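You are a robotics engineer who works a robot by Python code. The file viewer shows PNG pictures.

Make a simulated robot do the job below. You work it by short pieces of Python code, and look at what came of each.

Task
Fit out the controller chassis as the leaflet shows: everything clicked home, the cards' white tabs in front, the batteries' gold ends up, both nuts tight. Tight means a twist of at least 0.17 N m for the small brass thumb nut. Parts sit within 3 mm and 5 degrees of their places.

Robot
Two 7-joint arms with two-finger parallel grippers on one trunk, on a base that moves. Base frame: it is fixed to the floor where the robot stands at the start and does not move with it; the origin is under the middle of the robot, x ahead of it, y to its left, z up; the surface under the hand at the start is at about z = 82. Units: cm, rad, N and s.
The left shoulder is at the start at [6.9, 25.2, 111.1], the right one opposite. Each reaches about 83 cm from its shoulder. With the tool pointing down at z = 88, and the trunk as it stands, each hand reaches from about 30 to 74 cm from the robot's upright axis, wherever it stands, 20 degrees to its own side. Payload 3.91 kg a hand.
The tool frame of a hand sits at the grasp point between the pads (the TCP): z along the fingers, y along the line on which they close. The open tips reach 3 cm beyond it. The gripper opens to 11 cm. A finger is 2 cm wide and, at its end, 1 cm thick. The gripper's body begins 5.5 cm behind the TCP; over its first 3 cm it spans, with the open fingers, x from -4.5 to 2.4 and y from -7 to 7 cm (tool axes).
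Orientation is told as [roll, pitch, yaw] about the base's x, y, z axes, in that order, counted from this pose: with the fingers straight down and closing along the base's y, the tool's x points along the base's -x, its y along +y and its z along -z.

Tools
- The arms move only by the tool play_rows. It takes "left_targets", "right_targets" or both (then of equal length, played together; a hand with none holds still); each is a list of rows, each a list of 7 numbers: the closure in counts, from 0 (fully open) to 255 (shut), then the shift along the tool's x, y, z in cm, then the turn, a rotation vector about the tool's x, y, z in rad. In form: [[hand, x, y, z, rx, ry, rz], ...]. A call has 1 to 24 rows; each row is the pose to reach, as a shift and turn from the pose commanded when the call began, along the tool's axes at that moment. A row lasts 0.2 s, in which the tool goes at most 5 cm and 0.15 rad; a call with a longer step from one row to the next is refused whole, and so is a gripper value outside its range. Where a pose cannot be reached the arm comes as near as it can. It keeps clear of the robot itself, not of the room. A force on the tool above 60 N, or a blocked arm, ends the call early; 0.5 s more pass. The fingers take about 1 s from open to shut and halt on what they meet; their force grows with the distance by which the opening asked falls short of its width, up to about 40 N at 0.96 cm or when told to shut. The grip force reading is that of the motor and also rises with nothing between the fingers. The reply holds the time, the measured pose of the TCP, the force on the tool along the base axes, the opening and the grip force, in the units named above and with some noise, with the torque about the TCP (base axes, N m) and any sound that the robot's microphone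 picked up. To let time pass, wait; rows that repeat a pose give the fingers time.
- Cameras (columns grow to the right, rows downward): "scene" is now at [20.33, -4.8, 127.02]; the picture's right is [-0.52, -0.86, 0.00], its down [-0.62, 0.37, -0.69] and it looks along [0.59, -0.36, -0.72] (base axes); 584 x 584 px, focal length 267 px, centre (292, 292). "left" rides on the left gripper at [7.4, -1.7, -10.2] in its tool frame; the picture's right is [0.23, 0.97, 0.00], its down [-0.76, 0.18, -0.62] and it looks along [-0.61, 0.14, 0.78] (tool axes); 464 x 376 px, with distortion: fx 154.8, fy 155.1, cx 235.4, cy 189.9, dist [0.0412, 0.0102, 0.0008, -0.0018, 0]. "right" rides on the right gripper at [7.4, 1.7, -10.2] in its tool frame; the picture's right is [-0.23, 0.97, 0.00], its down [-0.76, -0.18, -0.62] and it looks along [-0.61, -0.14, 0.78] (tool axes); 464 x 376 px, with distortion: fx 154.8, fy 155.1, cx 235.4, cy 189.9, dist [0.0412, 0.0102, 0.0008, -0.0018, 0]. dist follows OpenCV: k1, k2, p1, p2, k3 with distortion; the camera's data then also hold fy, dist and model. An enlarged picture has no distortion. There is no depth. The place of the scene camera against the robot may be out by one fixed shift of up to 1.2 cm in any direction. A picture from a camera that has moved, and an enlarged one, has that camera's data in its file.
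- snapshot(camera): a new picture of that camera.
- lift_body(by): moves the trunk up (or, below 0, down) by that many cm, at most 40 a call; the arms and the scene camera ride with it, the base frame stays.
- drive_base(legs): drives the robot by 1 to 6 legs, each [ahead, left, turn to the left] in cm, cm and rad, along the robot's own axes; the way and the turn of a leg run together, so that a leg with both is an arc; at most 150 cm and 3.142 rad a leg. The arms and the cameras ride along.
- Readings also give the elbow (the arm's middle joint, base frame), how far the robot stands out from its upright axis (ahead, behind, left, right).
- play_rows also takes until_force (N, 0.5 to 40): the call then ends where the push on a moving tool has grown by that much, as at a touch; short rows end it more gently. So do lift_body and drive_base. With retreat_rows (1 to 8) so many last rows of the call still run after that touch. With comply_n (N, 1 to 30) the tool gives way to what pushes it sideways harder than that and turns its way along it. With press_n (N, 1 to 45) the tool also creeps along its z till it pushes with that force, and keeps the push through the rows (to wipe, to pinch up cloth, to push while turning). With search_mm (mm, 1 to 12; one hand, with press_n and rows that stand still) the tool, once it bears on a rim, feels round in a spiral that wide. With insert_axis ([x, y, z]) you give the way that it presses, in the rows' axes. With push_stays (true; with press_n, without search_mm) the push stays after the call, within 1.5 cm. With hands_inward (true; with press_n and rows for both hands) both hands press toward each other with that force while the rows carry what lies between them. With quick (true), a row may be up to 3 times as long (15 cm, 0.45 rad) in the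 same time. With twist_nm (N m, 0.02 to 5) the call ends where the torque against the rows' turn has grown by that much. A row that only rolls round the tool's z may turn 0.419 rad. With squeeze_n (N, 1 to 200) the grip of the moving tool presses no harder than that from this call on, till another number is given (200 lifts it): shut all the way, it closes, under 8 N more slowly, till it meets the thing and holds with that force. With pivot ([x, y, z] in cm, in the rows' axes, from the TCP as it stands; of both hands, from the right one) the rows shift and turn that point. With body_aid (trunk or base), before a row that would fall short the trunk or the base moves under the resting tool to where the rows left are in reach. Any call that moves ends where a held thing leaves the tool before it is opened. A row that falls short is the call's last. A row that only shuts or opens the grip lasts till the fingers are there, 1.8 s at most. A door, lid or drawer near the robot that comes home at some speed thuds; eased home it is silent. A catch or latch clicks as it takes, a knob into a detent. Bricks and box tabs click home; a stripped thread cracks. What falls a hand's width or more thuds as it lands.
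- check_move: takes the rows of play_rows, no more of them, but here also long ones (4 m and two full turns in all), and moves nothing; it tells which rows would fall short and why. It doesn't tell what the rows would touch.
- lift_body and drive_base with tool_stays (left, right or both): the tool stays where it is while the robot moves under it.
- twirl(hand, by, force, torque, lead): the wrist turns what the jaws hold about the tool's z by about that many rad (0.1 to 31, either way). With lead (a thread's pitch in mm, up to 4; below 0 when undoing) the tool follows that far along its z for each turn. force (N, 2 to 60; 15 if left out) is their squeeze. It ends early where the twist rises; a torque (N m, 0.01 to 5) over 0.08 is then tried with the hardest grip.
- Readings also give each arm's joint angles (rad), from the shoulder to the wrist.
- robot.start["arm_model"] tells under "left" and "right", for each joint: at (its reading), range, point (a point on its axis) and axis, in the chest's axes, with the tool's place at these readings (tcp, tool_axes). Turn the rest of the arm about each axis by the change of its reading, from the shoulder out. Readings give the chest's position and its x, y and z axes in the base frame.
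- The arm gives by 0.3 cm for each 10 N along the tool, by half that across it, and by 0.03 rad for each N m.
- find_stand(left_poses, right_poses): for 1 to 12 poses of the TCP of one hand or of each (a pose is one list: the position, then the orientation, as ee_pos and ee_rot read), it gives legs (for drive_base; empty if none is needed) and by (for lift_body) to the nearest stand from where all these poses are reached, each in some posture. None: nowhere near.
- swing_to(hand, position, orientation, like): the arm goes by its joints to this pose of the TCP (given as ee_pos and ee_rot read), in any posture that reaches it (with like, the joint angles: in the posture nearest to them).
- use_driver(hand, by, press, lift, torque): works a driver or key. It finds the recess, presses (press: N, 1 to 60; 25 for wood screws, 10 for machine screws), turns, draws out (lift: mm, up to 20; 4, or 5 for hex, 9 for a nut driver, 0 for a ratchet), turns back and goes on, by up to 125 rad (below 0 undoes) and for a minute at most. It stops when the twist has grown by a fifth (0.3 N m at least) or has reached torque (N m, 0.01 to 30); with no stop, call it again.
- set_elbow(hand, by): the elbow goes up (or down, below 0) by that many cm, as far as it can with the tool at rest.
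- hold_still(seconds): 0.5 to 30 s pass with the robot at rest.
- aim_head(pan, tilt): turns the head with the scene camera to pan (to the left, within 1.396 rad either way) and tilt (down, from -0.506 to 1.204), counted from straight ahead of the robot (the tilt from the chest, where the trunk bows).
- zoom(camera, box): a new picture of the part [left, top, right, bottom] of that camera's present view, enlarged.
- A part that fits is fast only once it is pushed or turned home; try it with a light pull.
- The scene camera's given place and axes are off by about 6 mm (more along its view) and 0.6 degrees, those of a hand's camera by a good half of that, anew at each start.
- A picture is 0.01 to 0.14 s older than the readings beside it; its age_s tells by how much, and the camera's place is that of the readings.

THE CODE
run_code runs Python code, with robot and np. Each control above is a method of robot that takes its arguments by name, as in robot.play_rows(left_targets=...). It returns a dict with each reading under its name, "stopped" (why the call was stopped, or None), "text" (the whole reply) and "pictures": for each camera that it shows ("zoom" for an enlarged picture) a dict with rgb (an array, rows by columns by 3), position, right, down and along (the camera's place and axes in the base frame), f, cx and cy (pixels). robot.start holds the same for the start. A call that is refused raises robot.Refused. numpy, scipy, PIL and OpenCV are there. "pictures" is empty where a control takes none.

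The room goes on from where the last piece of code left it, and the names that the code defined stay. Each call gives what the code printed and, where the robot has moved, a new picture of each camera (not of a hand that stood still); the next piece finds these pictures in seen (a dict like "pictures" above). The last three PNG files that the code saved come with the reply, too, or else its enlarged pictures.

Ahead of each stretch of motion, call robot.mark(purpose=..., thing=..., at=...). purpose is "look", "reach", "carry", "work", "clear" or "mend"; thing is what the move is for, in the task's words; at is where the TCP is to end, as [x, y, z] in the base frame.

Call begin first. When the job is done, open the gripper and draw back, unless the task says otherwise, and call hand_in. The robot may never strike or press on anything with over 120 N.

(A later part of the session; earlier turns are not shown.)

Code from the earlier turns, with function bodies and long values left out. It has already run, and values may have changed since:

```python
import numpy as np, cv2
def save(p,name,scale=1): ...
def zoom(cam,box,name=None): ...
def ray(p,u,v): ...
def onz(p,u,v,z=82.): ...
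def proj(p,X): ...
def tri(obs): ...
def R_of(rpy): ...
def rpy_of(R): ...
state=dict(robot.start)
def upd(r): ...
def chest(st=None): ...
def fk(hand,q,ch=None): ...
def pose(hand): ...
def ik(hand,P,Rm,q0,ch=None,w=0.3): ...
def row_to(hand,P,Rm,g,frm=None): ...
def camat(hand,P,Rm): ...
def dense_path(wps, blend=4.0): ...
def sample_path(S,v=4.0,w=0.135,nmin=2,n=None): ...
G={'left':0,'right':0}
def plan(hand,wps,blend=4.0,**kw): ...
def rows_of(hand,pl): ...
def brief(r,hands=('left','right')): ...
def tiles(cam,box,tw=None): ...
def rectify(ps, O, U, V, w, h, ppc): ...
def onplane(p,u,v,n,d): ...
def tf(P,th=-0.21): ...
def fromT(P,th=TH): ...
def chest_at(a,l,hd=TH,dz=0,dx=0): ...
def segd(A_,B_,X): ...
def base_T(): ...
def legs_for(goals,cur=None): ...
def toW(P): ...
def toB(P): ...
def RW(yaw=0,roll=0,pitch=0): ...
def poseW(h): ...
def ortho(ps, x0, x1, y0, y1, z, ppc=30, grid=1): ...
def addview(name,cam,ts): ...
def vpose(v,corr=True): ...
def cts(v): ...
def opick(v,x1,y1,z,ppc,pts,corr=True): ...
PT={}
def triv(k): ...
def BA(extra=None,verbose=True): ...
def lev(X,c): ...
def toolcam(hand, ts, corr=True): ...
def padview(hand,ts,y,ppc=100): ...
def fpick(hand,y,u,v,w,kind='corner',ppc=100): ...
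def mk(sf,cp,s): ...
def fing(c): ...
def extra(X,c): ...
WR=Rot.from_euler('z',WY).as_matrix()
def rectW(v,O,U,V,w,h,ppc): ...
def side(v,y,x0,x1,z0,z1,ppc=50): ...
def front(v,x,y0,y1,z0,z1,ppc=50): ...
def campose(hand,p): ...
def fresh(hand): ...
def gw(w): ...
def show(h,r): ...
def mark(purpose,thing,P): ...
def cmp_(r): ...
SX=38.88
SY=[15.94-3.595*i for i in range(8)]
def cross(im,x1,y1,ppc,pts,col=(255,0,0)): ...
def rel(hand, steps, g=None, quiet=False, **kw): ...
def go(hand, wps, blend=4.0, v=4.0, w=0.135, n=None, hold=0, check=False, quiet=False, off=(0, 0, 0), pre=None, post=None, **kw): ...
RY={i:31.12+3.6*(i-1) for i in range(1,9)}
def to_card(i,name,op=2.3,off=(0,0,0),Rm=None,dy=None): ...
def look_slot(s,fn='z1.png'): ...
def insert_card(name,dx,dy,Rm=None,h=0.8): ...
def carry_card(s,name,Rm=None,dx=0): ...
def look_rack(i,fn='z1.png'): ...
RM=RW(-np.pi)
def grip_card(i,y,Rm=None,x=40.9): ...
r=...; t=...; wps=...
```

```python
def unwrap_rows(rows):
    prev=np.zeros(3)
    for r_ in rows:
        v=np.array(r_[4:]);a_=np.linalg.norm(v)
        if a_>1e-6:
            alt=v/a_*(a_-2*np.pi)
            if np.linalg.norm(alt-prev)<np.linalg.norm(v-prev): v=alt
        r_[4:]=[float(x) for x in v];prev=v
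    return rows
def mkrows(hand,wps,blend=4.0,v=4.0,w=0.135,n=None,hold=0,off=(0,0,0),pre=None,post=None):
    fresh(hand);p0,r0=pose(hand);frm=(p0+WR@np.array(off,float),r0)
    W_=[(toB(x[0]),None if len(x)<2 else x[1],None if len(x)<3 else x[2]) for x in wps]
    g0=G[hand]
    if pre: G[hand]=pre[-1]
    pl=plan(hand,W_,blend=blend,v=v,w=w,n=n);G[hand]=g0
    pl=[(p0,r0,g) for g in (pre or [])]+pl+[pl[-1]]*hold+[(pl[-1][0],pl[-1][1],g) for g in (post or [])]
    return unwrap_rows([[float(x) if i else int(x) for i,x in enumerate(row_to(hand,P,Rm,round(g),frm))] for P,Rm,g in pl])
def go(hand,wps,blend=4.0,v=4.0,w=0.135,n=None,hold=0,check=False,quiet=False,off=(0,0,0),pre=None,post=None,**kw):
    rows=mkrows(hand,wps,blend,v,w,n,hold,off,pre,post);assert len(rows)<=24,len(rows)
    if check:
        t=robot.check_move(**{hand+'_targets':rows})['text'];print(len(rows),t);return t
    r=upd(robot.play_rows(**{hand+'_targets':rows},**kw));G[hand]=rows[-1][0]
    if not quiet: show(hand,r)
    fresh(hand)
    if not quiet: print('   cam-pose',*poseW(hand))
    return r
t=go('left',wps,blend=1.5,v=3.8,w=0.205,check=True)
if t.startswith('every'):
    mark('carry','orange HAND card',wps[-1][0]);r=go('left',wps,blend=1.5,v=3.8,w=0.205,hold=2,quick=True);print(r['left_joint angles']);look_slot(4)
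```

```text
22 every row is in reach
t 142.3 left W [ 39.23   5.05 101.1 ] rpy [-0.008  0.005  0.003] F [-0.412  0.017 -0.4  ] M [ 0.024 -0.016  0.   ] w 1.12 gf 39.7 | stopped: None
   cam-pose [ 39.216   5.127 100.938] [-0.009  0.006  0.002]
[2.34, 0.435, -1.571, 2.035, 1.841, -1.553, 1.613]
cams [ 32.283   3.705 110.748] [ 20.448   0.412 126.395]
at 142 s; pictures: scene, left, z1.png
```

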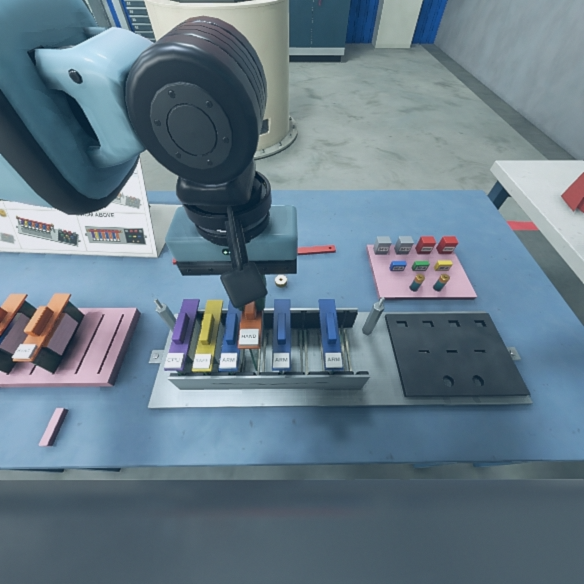

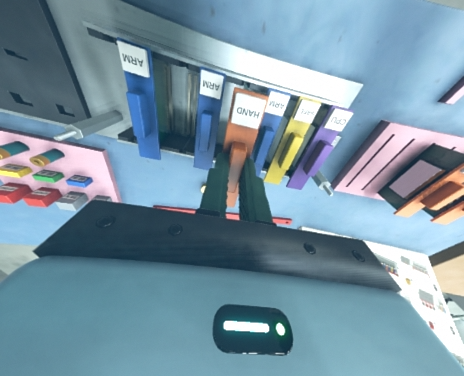

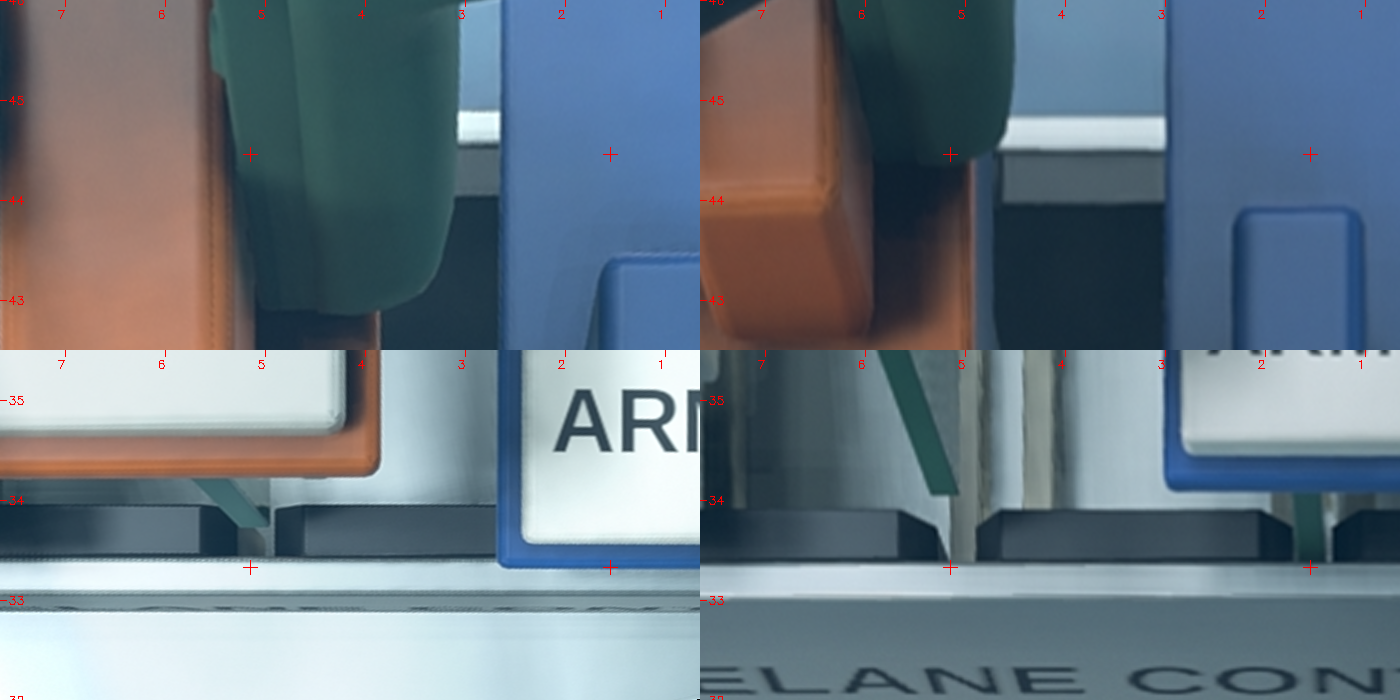

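```python
r=insert_card('orange HAND card',-0.2,0.01,h=1.3)
```

```text
t 144.2 left W [38.97  5.16 98.68] rpy [ 0.004 -0.004  0.   ] F [ 0.523 -2.036 -0.3  ] M [-0.198 -0.031 -0.06 ] w 1.12 gf 39.7 | stopped: None
   cam-pose [38.949  5.103 98.581] [ 0.002 -0.004 -0.002]
t 146.5 left W [38.92  5.08 94.49] rpy [ 0.003 -0.004  0.001] F [-0.054 -0.726 19.7  ] M [-0.091  0.196 -0.03 ] w 1.12 gf 39.9 | stopped: None
  | heard: snap
t 147.4 left W [38.93  5.1  94.49] rpy [ 0.    -0.003  0.001] F [-0.552 -2.769 -8.9  ] M [-0.286 -0.1   -0.01 ] w 1.12 gf 40.0 | stopped: None
pull [1.0, 3.49, -9.61]
(array([39.009,  5.206, 94.263]), array([ 0.001, -0.003,  0.001]))
at 147 s; pictures: scene, left
```

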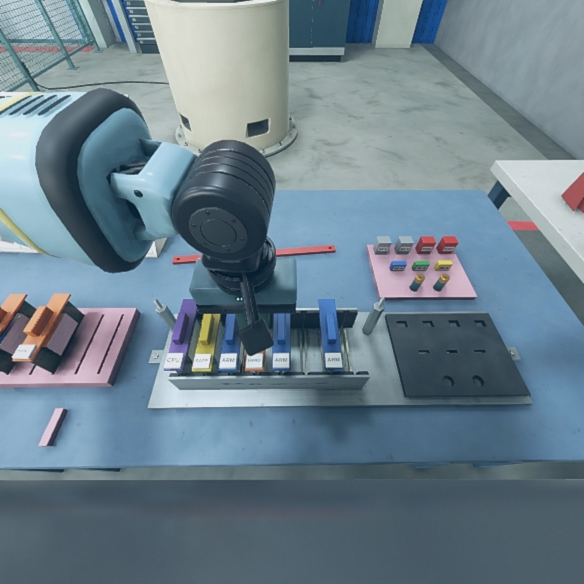

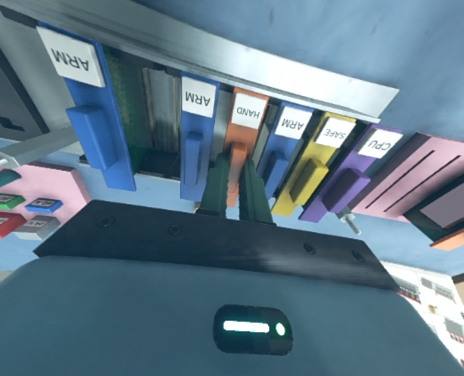

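```python
r,y=to_card(5,'orange HAND card',off=(0,0,0.4),dy=0.2)
r=grip_card(5,y)
if not r['stopped'] and 1.0<r['left_gripper_width']<1.3:
    r=carry_card(6,'orange HAND card',dx=-0.05);look_slot(6)
```

```text
t 151.0 left W [40.66 45.29 96.11] rpy [ 0.    -0.002  0.001] F [-0.277  0.351 -0.2  ] M [ 0.012 -0.008  0.07 ] w 2.32 gf 0.0 | stopped: None
   cam-pose [40.562 45.308 95.915] [ 0.001 -0.002 -0.001]
t 152.5 left W [41.06 45.13 93.58] rpy [ 0.    -0.002  0.001] F [0.547 0.317 0.6  ] M [0. 0. 0.] w 2.32 gf 0.1 | stopped: None
   cam-pose [41.044 45.329 93.37 ] [ 0.001 -0.003  0.   ]
t 153.6 left W [41.07 45.33 93.82] rpy [ 0.    -0.002  0.001] F [-0.922  0.014 -0.3  ] M [-0.022  0.006 -0.01 ] w 1.13 gf 39.9 | stopped: None
t 158.3 left W [ 39.23  -1.86 100.7 ] rpy [ 0.    -0.003  0.001] F [-0.953 -1.32  -1.   ] M [ 0.012 -0.008  0.   ] w 1.13 gf 40.6 | stopped: None
   cam-pose [ 39.165  -1.887 100.539] [ 0.001 -0.004 -0.   ]
cams [ 32.13   -3.39  110.264] [ 20.518   0.416 126.165]
at 158 s; pictures: scene, left, z1.png
```

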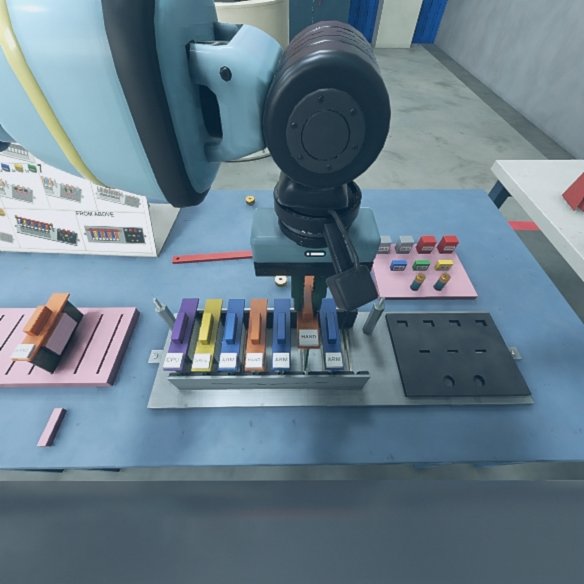

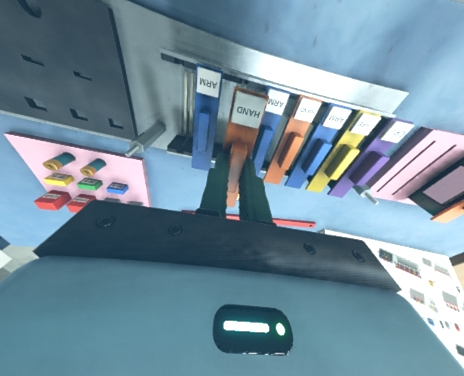

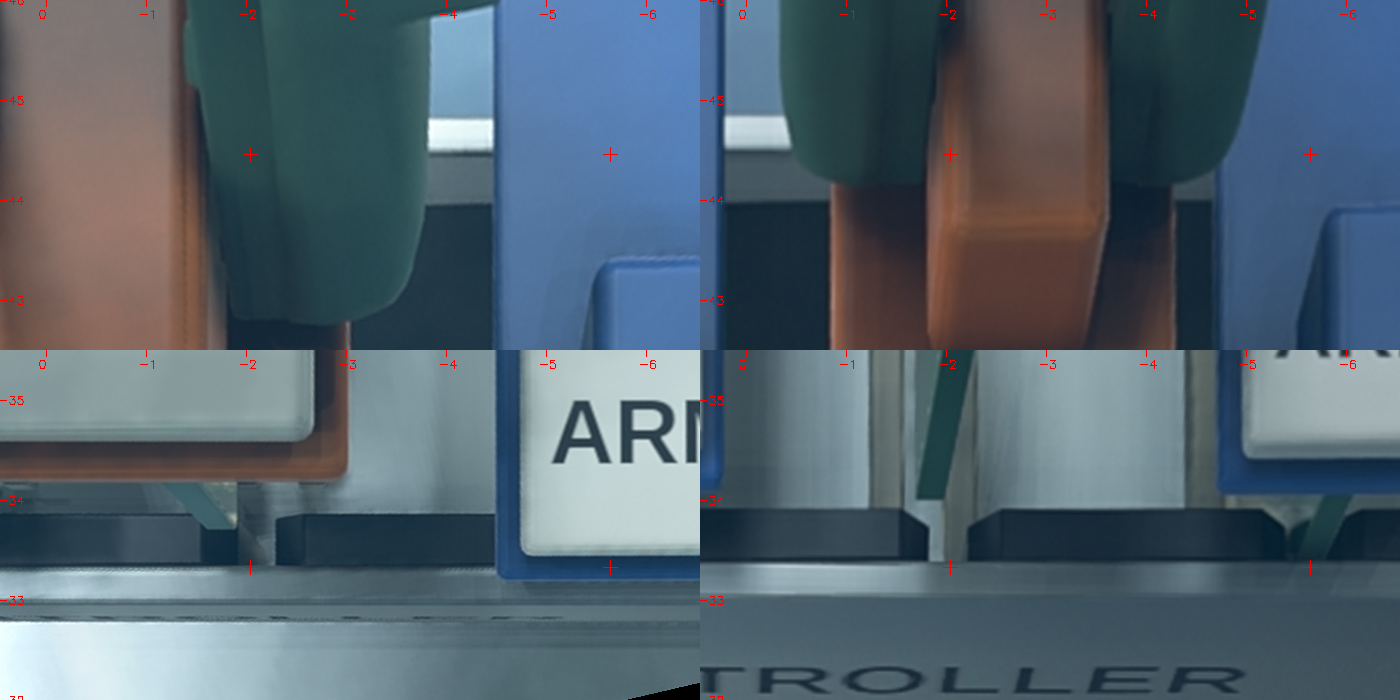

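```python
r=insert_card('orange HAND card',-0.2,-0.2,h=0.9)
```

```text
t 159.9 left W [38.93 -2.33 98.71] rpy [-0.001  0.     0.001] F [ 1.685  0.246 -0.5  ] M [ 0.021 -0.2   -0.01 ] w 1.12 gf 39.8 | stopped: None
   cam-pose [39.016 -2.178 98.639] [ 0.001  0.002 -0.   ]
t 162.3 left W [39.07 -2.18 94.36] rpy [-0.003  0.    -0.001] F [ 0.55  -0.193 17.7  ] M [ 0.038 -0.135  0.03 ] w 1.12 gf 40.6 | stopped: None
  | heard: snap
t 163.2 left W [39.07 -2.14 94.36] rpy [-0.003  0.    -0.001] F [ 0.468 -2.762 -6.6  ] M [-0.114 -0.289  0.03 ] w 1.12 gf 39.8 | stopped: None
pull [-0.13, 2.65, -6.58]
(array([38.902, -2.037, 94.193]), array([-0.003,  0.   , -0.002]))
at 163 s; pictures: scene, left
```

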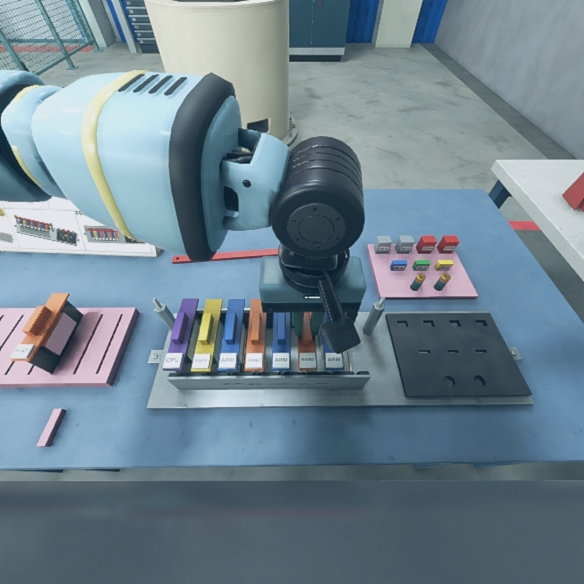

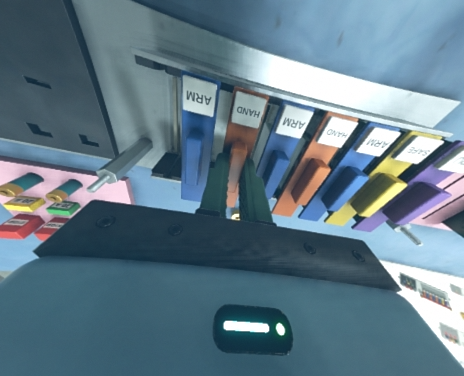

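```python
r,y=to_card(3,'orange HAND card',off=(0,0,0.3),dy=0.2)
r=grip_card(3,y)
if not r['stopped'] and 1.0<r['left_gripper_width']<1.3:
    fresh('left');P0=poseW('left')[0]
    t=go('left',[([P0[0],P0[1],106],),([SX,SY[7],106],),([SX,SY[7],94],)],check=True)
    if t.startswith('every'):
        r=carry_card(8,'orange HAND card',dx=-0.1);look_slot(8)
```

```text
t 167.0 left W [40.9  37.88 96.06] rpy [0.003 0.005 0.008] F [-0.061  0.294  0.1  ] M [ 0.035  0.028 -0.03 ] w 2.34 gf 0.0 | stopped: None
   cam-pose [40.78  38.092 96.064] [0.002 0.007 0.006]
t 168.5 left W [40.88 38.08 93.43] rpy [ 0.004 -0.001  0.   ] F [-1.118 -0.027 -0.3  ] M [0.   0.   0.04] w 2.34 gf 0.0 | stopped: None
   cam-pose [40.963 38.141 93.19 ] [ 0.002 -0.001 -0.002]
t 169.7 left W [40.92 38.16 93.5 ] rpy [ 0.004 -0.001  0.   ] F [-0.726  0.054  0.4  ] M [-0.02  -0.004  0.   ] w 1.08 gf 40.2 | stopped: None
19 every row is in reach
t 174.4 left W [ 38.83  -9.22 101.19] rpy [-0.004  0.    -0.001] F [ 0.611 -0.487 -1.6  ] M [0.008 0.012 0.02 ] w 1.08 gf 39.8 | stopped: None
   cam-pose [ 38.697  -9.133 100.934] [-0.005  0.002 -0.001]
cams [ 31.721 -10.574 110.71 ] [ 20.479   0.408 126.305]
at 174 s; pictures: scene, left, z1.png
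```

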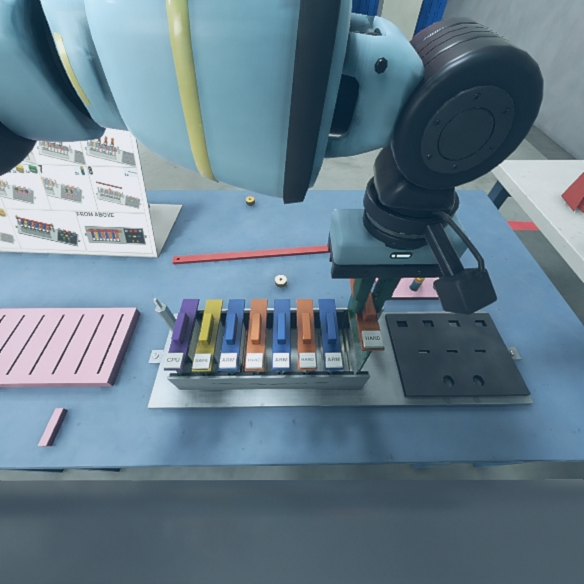

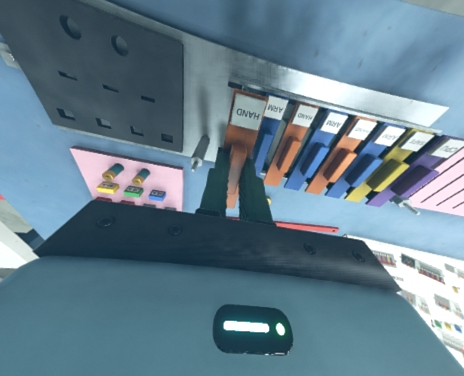

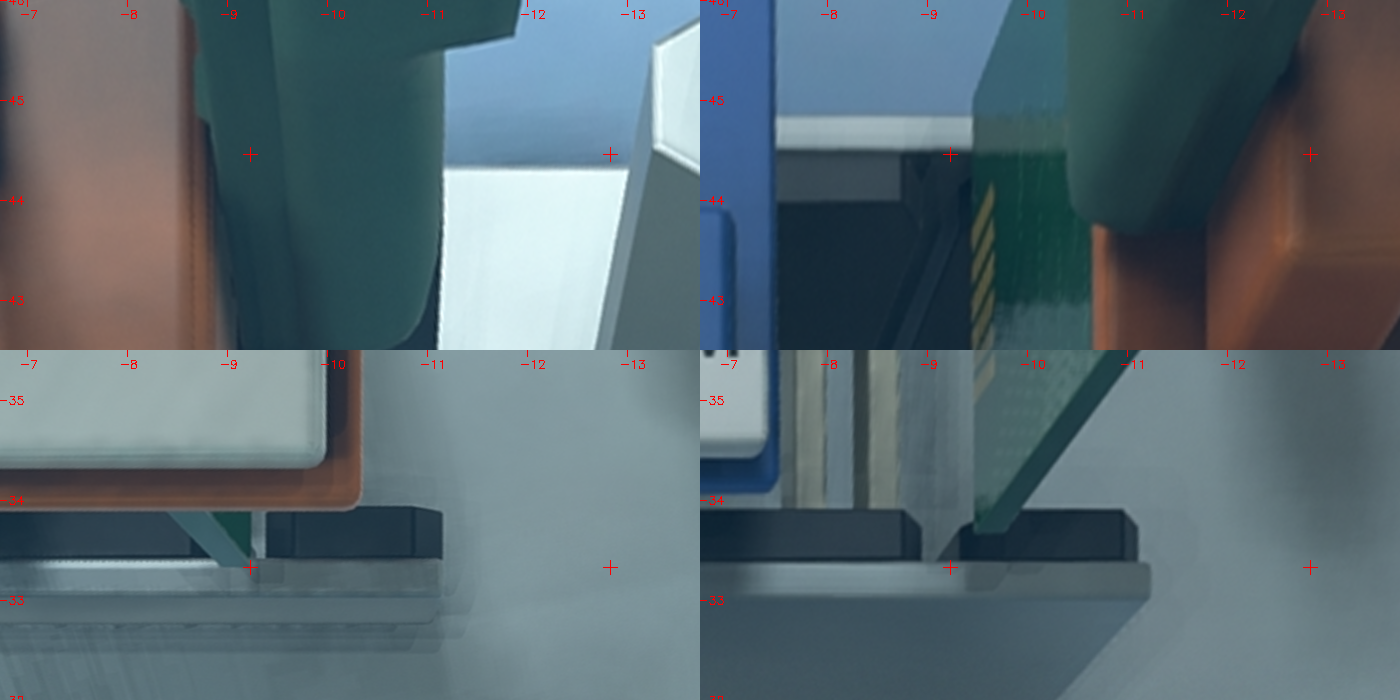

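```python
r=insert_card('orange HAND card',0.21,0.0,h=1.3)
```

```text
t 176.1 left W [39.08 -9.33 98.69] rpy [0.    0.005 0.   ] F [-1.547 -0.421 -0.1  ] M [-0.07   0.139  0.04 ] w 1.08 gf 40.4 | stopped: None
   cam-pose [38.977 -9.285 98.488] [ 0.001  0.007 -0.002]
t 178.5 left W [39.06 -9.29 94.33] rpy [0.003 0.001 0.   ] F [-2.532  0.396 14.7  ] M [0.064 0.187 0.04 ] w 1.08 gf 39.3 | stopped: None
  | heard: snap
t 179.3 left W [39.09 -9.27 94.35] rpy [-0.001  0.004 -0.001] F [-4.954 -1.227 -7.1  ] M [-0.189  0.124  0.01 ] w 1.08 gf 40.0 | stopped: None
pull [4.64, 1.19, -6.35]
(array([38.93 , -9.172, 94.096]), array([-0.001,  0.007, -0.   ]))
at 179 s; pictures: scene, left
```

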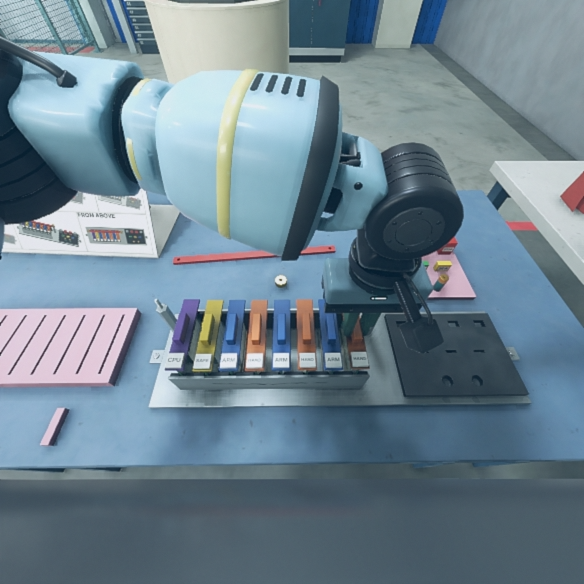

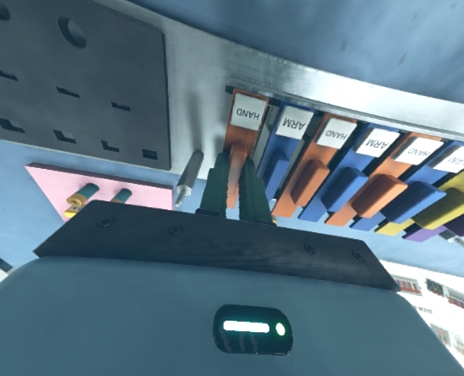

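```python
save(np.vstack([np.hstack([ortho(cts(v),47,68,-40,-15,84.0,30) for v in vs]) for vs in (('S7','R5'),('S6','L5'))]),'z1.png')
save(np.vstack([ortho(cts(v),50,68,-16,28,82.4,32) for v in ('S7','L5')]),'z2.png')
```

```text
at 179 s; pictures: z1.png, z2.png
```

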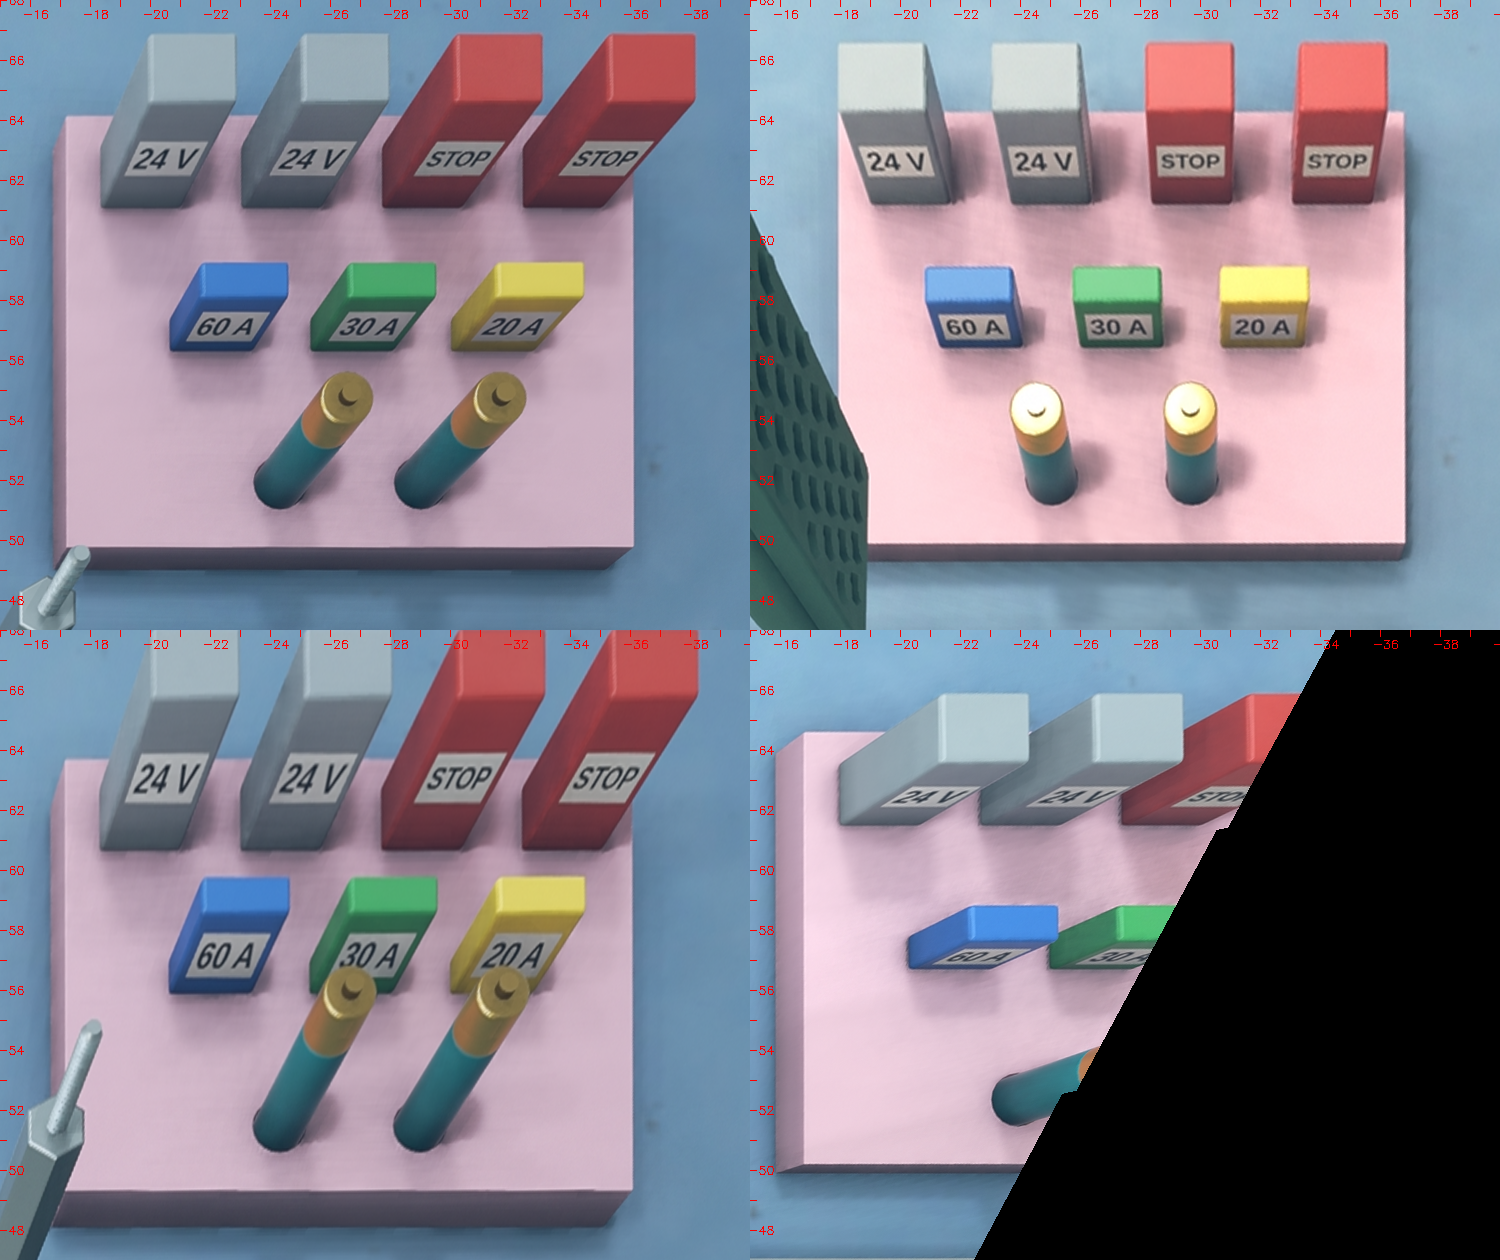

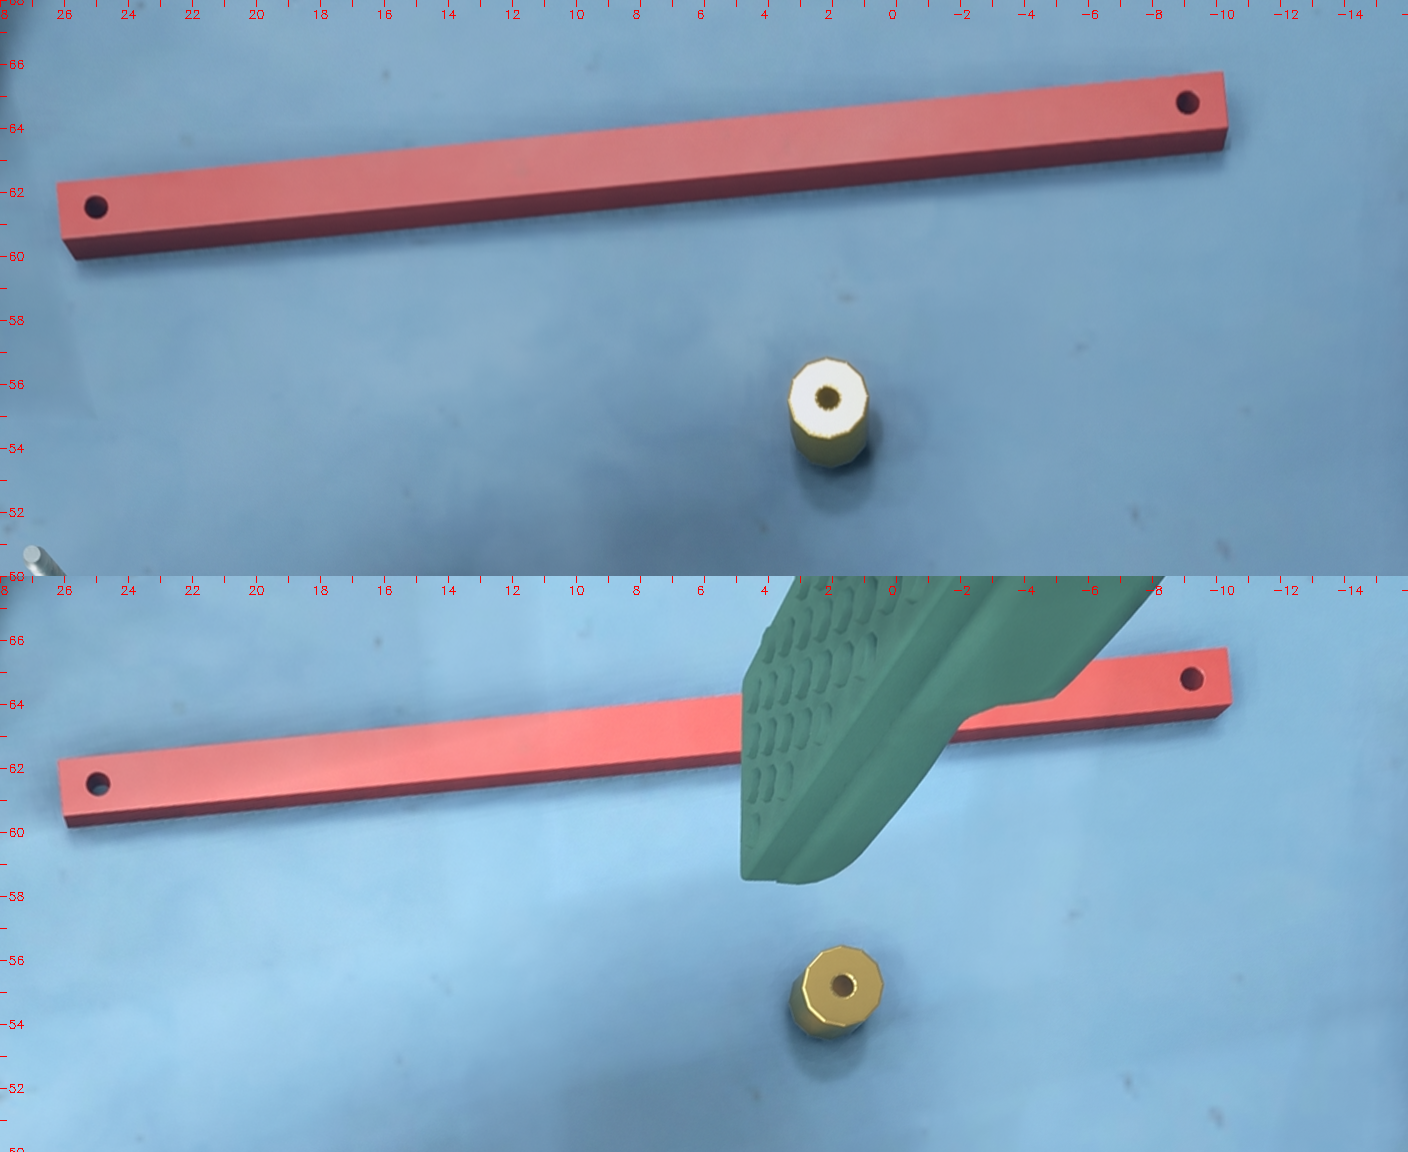

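```python
a=(68,-15,84.0,30)
K=['yFR','yBL','rBR1','rBR2','rBR3','rBR4','rFR1','rbL1','uBR1','uBR2','uBR3','uFR1','ubL1','bt1','bt2']
def op(v,a,K,L): opick(v,*a,{k:p for k,p in zip(K,L) if p is not None})
op('S7',a,K,[(633,547),(66,116),(235,34),(388,34),(542,34),(695,34),(236,100),(101,208),(288,263),(436,263),(584,263),(288,296),(170,351),(349,395),(502,395)])
op('R5',a,K,[(655,543),None,(175,43),(329,43),(483,43),(637,43),(175,110),(122,203),(262,267),(411,267),(559,267),(262,301),(189,347),(286,407),(441,407)])
op('S6',a,K,[(632,560),(64,129),None,None,None,None,(238,67),(100,220),(289,248),(437,247),(585,247),(289,281),(169,363),(353,358),(506,358)])
op('L5',a,K,[None,(53,102),(278,64),(433,64),None,None,(278,132),(89,195),(307,276),None,None,(307,309),(157,338),None,None])
a=(68,28,82.4,32);K=['bhL','bhR','bBL','bBR','bFLb','n1']
op('S7',a,K,[(96,207),(1187.5,102),(57,183),(1223,72),(76,260),(827.5,397)])
op('L5',a,K,[(98,208),(1192,102.5),(58,184),(1227,72),(68,252),(843.5,409)])
for k in ['yFR','yBL','rBR1','rBR2','rBR3','rBR4','rFR1','rbL1','uBR1','uBR2','uBR3','uFR1','ubL1','bt1','bt2']+K: PT[k]=toW(triv(k));print(k,PT[k].round(2))
save(np.vstack([np.hstack([ortho(cts(v),40,47,y-4,y+4,92.0,60) for v in ('S7','L5','S6')]) for y in (20.5,-13.7)]),'z1.png')
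save(np.hstack([ortho(cts(v),77,87,6,16,83.0,50) for v in ('S7','L5','S6')]),'z2.png')
```

```text
yFR [ 50.47 -37.02  82.97]
yBL [ 65.21 -17.65  82.97]
rBR1 [ 64.06 -21.47  86.57]
rBR2 [ 64.04 -26.26  86.58]
rBR3 [ 64.06 -31.07  86.53]
rBR4 [ 64.08 -35.88  86.52]
rFR1 [ 61.95 -21.47  86.56]
rbL1 [ 62.   -18.82  83.05]
uBR1 [ 58.18 -23.95  85.14]
uBR2 [ 58.21 -28.76  85.11]
uBR3 [ 58.19 -33.55  85.12]
uFR1 [ 57.1  -23.95  85.14]
ubL1 [ 57.09 -21.13  83.08]
bt1 [ 52.62 -24.95  86.67]
bt2 [ 52.66 -29.76  86.63]
bhL [61.41 24.91 82.53]
bhR [64.62 -9.1  82.61]
bBL [62.19 26.16 82.48]
bBR [ 65.59 -10.21  82.57]
bFLb [60.44 25.98 81.75]
n1 [54.77  2.07 83.45]
at 179 s; pictures: z1.png, z2.png
```

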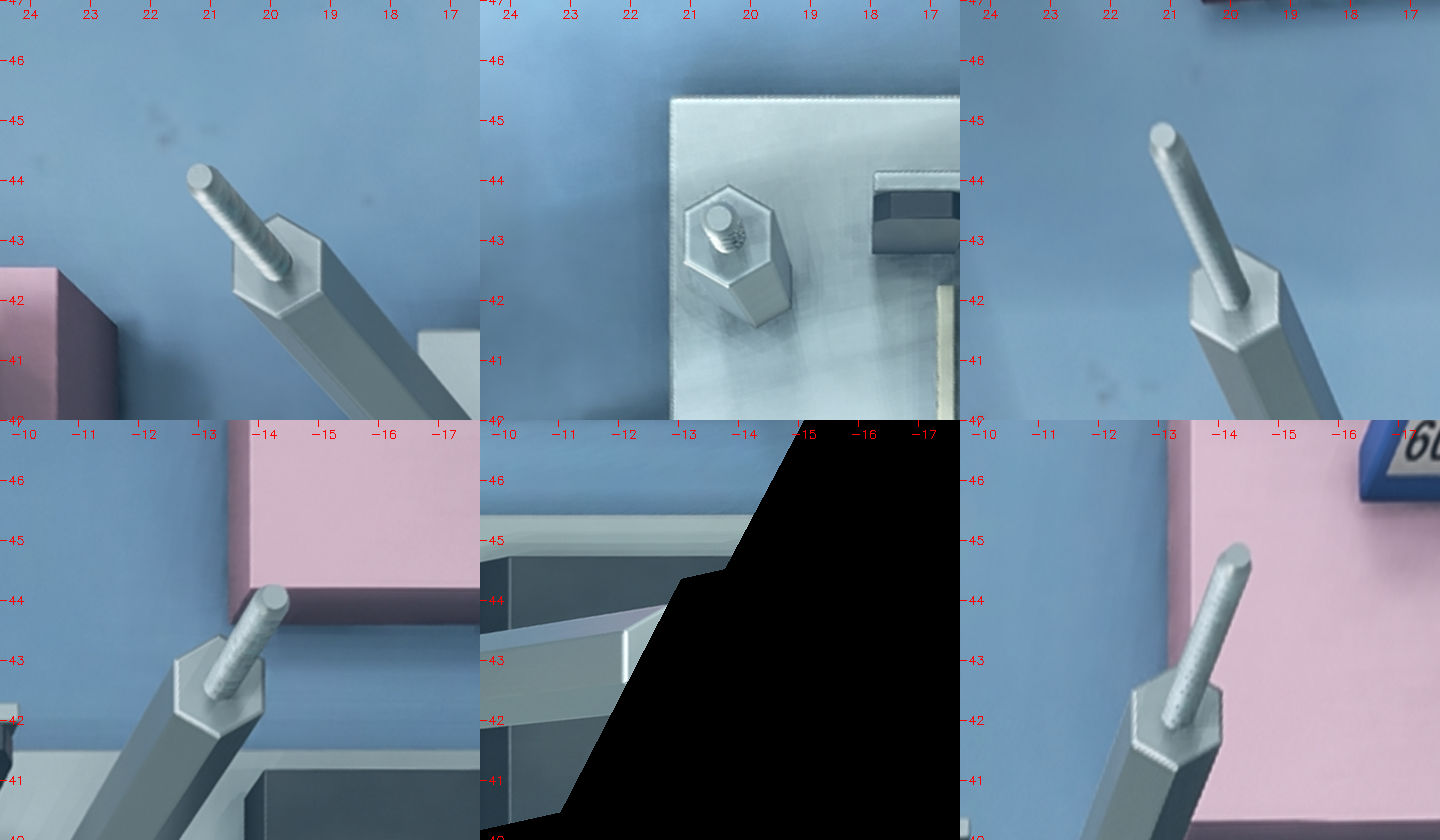

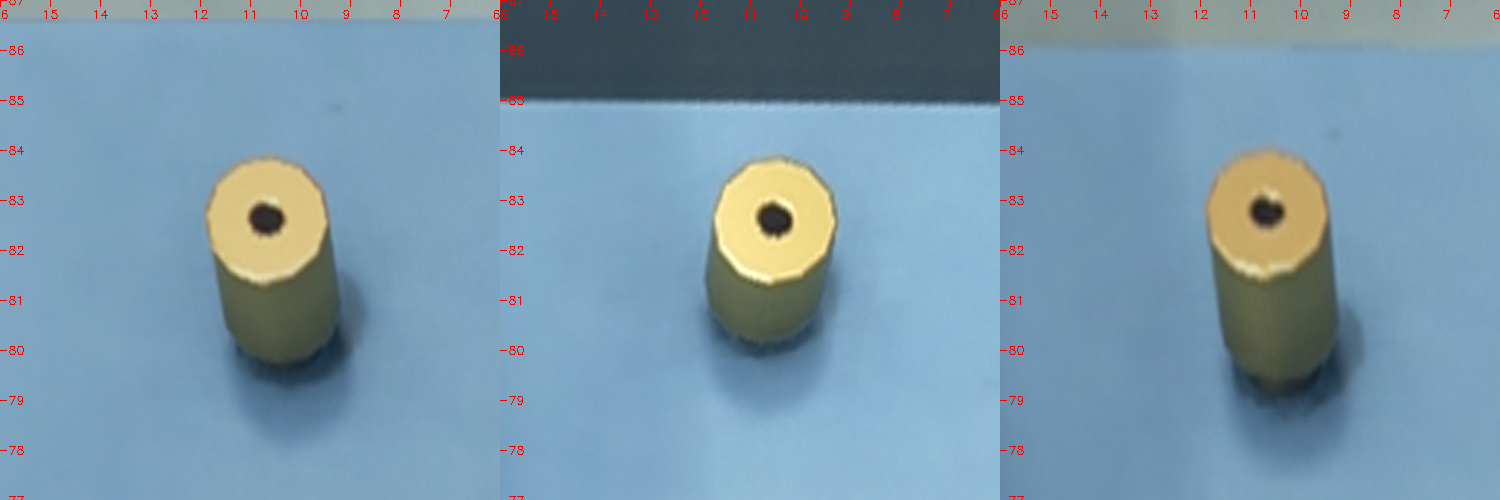

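```python
opick('S7',47,24.5,92,60,dict(stL=(200,177),hxL=(277,266)));opick('L5',47,24.5,92,60,dict(stL=(239,218),hxL=(250,237)));opick('S6',47,24.5,92,60,dict(stL=(202,135),hxL=(276,298)))
opick('S7',47,-9.7,92,60,dict(stR=(274,178),hxR=(219,266)));opick('S6',47,-9.7,92,60,dict(stR=(278,136),hxR=(217,299)))
opick('S7',87,16,83,50,dict(n2=(267,219)));opick('L5',87,16,83,50,dict(n2=(275,220)));opick('S6',87,16,83,50,dict(n2=(267,213)))
for k in('stL','hxL','stR','hxR','n2'): PT[k]=toW(triv(k));print(k,PT[k])
bc=(PT['bhL']+PT['bhR'])/2;byaw=np.arctan2(PT['bhR'][0]-PT['bhL'][0],PT['bhL'][1]-PT['bhR'][1]);print(bc,byaw)
fresh('left');P0=poseW('left')[0]
wps=[([P0[0],P0[1],100.0],None,gw(2.3)),([bc[0]-1,bc[1]+1,100],RW(-np.pi/2+byaw),gw(3.2))]
t=go('left',wps,blend=2.5,v=3.6,pre=[gw(2.3)],off=(0,0,0.3),check=True)
t2=go('right',[([50,-24,102],RW(),gw(3.4)),([63,-20.15,92],)],check=True)
t2=go('right',[([50,-24,102],RW(),gw(3.4)),([63,-20.15,88],),([44,-20.15,95],),([33,-25,88],)],check=True)
ch=chest();qR=np.array(state['right_joint angles'])
q,e=ik('right',toB([60,-20.15,98]),RW(),np.array([2.3,0.5,-1.5,1.5,1.7,-1.6,1.0]),w=0.6);print(q,e)
for t_ in np.linspace(0,1,7):
    P,Rm,pts=fk('right',qR+(q-qR)*t_);print('   ',toW(P),toW(pts[3]),toW(pts[5]))
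```

```text
stL [43.187 20.418 93.239]
hxL [43.163 20.4   91.046]
stR [ 43.172 -13.748  93.238]
hxR [ 43.237 -13.787  90.951]
n2 [82.236 10.577 83.282]
[63.013  7.905 82.569] 0.09422671493751668
15 every row is in reach
12 right hand would fall short: row 10, 11, 12 (row 10: joint 2 at its end (1 is at the shoulder); short by 1.1 cm and 0.0 rad; another posture of the arm reaches the last pose; with body_aid the robot looks for a place from which the rows are in reach)
20 right hand would fall short: row 10, 11 (row 10: joint 2 at its end (1 is at the shoulder); short by 1.0 cm and 0.0 rad; another posture of the arm reaches the last pose; with body_aid the robot looks for a place from which the rows are in reach)
[ 2.19   0.532 -1.597  1.335  1.662 -1.629  0.793] 0.007095981119698015
    [ 34.62  -32.384 113.939] [ 12.058 -53.182 128.991] [ 34.579 -32.459 132.94 ]
    [ 36.736 -41.01  112.112] [  7.89  -57.188 121.301] [ 34.813 -45.264 130.53 ]
    [ 39.838 -44.673 106.331] [  8.928 -58.598 112.621] [ 37.242 -52.675 123.368]
    [ 45.126 -41.693 100.018] [ 14.779 -57.234 106.143] [ 43.609 -52.072 115.86 ]
    [ 50.994 -33.829  96.194] [ 23.277 -53.291 104.232] [ 51.629 -44.066 112.189]
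    [ 55.761 -25.295  95.473] [ 31.383 -47.281 107.547] [ 57.604 -32.007 113.152]
    [ 59.994 -20.149  98.   ] [ 36.372 -39.903 114.951] [ 59.994 -20.154 117.001]
at 179 s; pictures: scene
```

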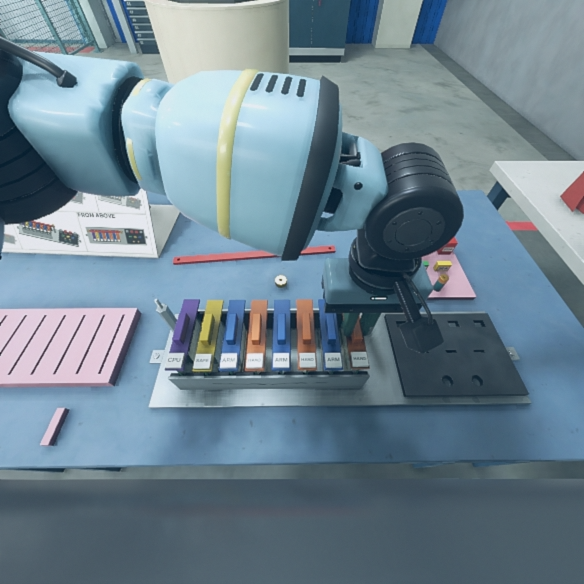

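```python
mark('clear','orange HAND card',wps[-1][0])
r=go('left',wps,blend=2.5,v=3.6,pre=[gw(2.3)],off=(0,0,0.3))
mark('reach','grey 24 V relay',[63,-20.15,88])
r=upd(robot.swing_to(hand='right',position=[float(x) for x in toB([61,-20.5,98])],orientation=[float(x) for x in rpy_of(RW())],like=[2.19,0.53,-1.6,1.335,1.66,-1.63,0.79]));show('right',r);print(r['right_joint angles'],toW(r['right_elbow']))
r=go('right',[([63.0,-20.15,91.0],RW(),gw(3.4))],v=1.6,hold=1)
addview('Ra','right',tiles('right',[130,60,400,215]))
save(ortho(cts('Ra'),54,67,-39,-15,86.55,55),'z1.png')
addview('S9','scene',tiles('scene',[140,280,400,400]));save(front('S9',33.1,-16,23,86,94,36),'z2.png')
```

```text
t 182.8 left W [ 62.25   8.77 100.58] rpy [ 0.005  0.001 -1.474] F [-0.297  0.449  0.7  ] M [0.037 0.018 0.01 ] w 3.11 gf 0.0 | stopped: None
   cam-pose [ 62.078   8.914 100.299] [ 0.005  0.003 -1.477]
t 187.6 right W [ 60.9  -20.49  97.96] rpy [-0.003  0.004  0.   ] F [-0.692  0.878 -0.1  ] M [-0.006 -0.022  0.01 ] w 11.01 gf 0.1 | stopped: None
[2.157, 0.515, -1.534, 1.281, 1.62, -1.669, 0.759] [ 36.785 -39.294 113.82 ]
t 189.3 right W [ 63.2  -20.13  91.15] rpy [-0.005 -0.002  0.   ] F [ 0.354 -0.233 -0.9  ] M [ 0.031 -0.004  0.   ] w 3.39 gf 0.1 | stopped: None
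   cam-pose [ 63.089 -20.251  90.856] [-0.005  0.     0.001]
at 189 s; pictures: scene, right, left, z1.png, z2.png
```

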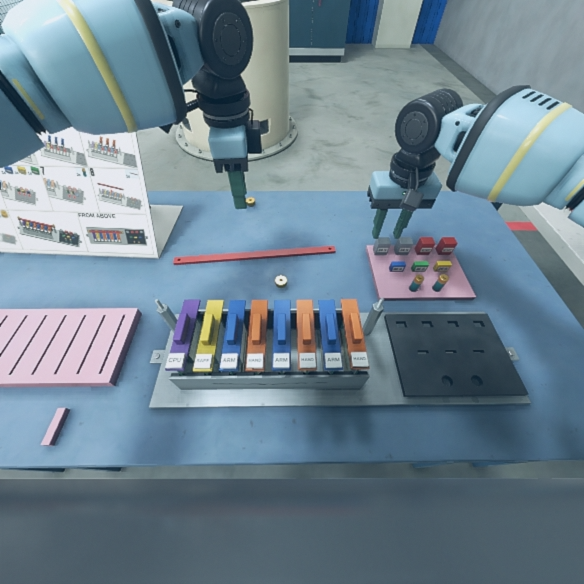

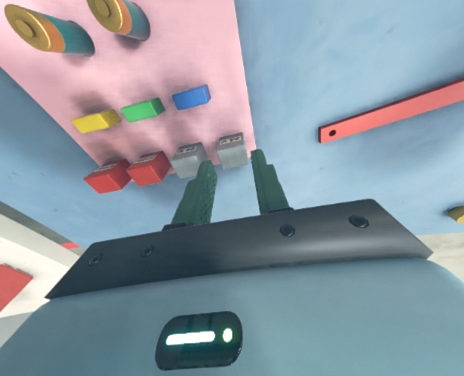

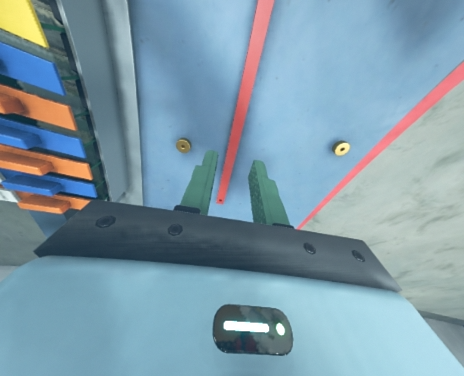

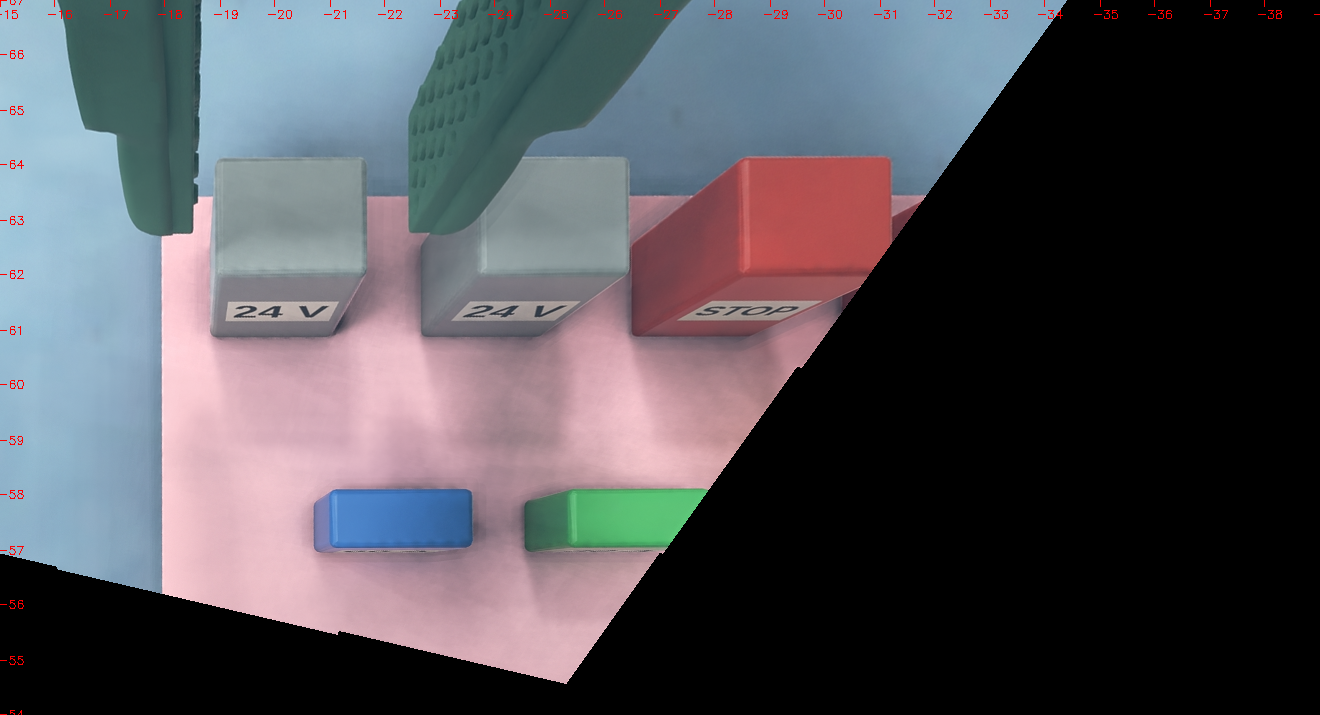

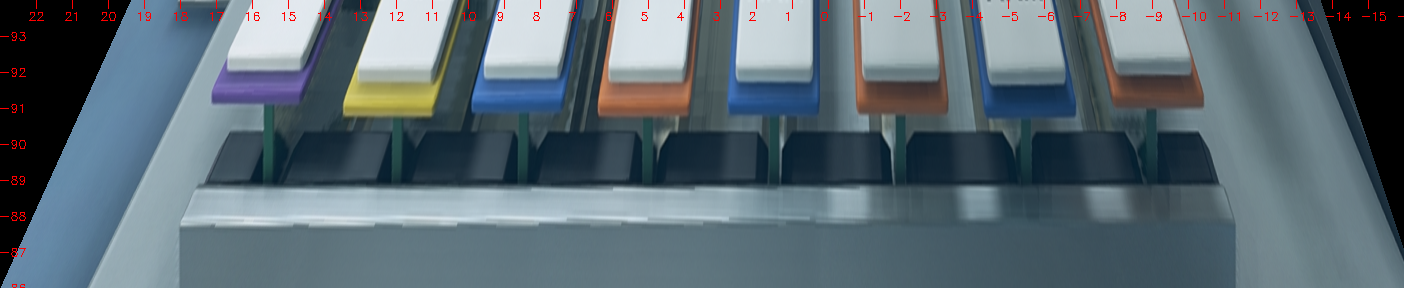

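```python
addview('L10','left',tiles('left',[0,0,130,225]));print(toW(vpose('L10')[0]),toW(vpose('L9')[0]))
ims=[ortho(cts('S9'),42.5,46,-12,19,90.95,46),ortho(cts('L10'),42.5,46,-12,19,90.95,46),ortho(cts('L9'),42.5,46,-12,19,90.95,46),ortho(cts('S9'),32,36,-12,19,90.95,46),ortho(cts('L9'),32,36,-12,19,90.95,46)]
save(np.vstack(ims),'z1.png')
```

```text
[ 59.864  15.777 110.162] [ 45.527  -3.922 110.391]
at 189 s; pictures: z1.png
```

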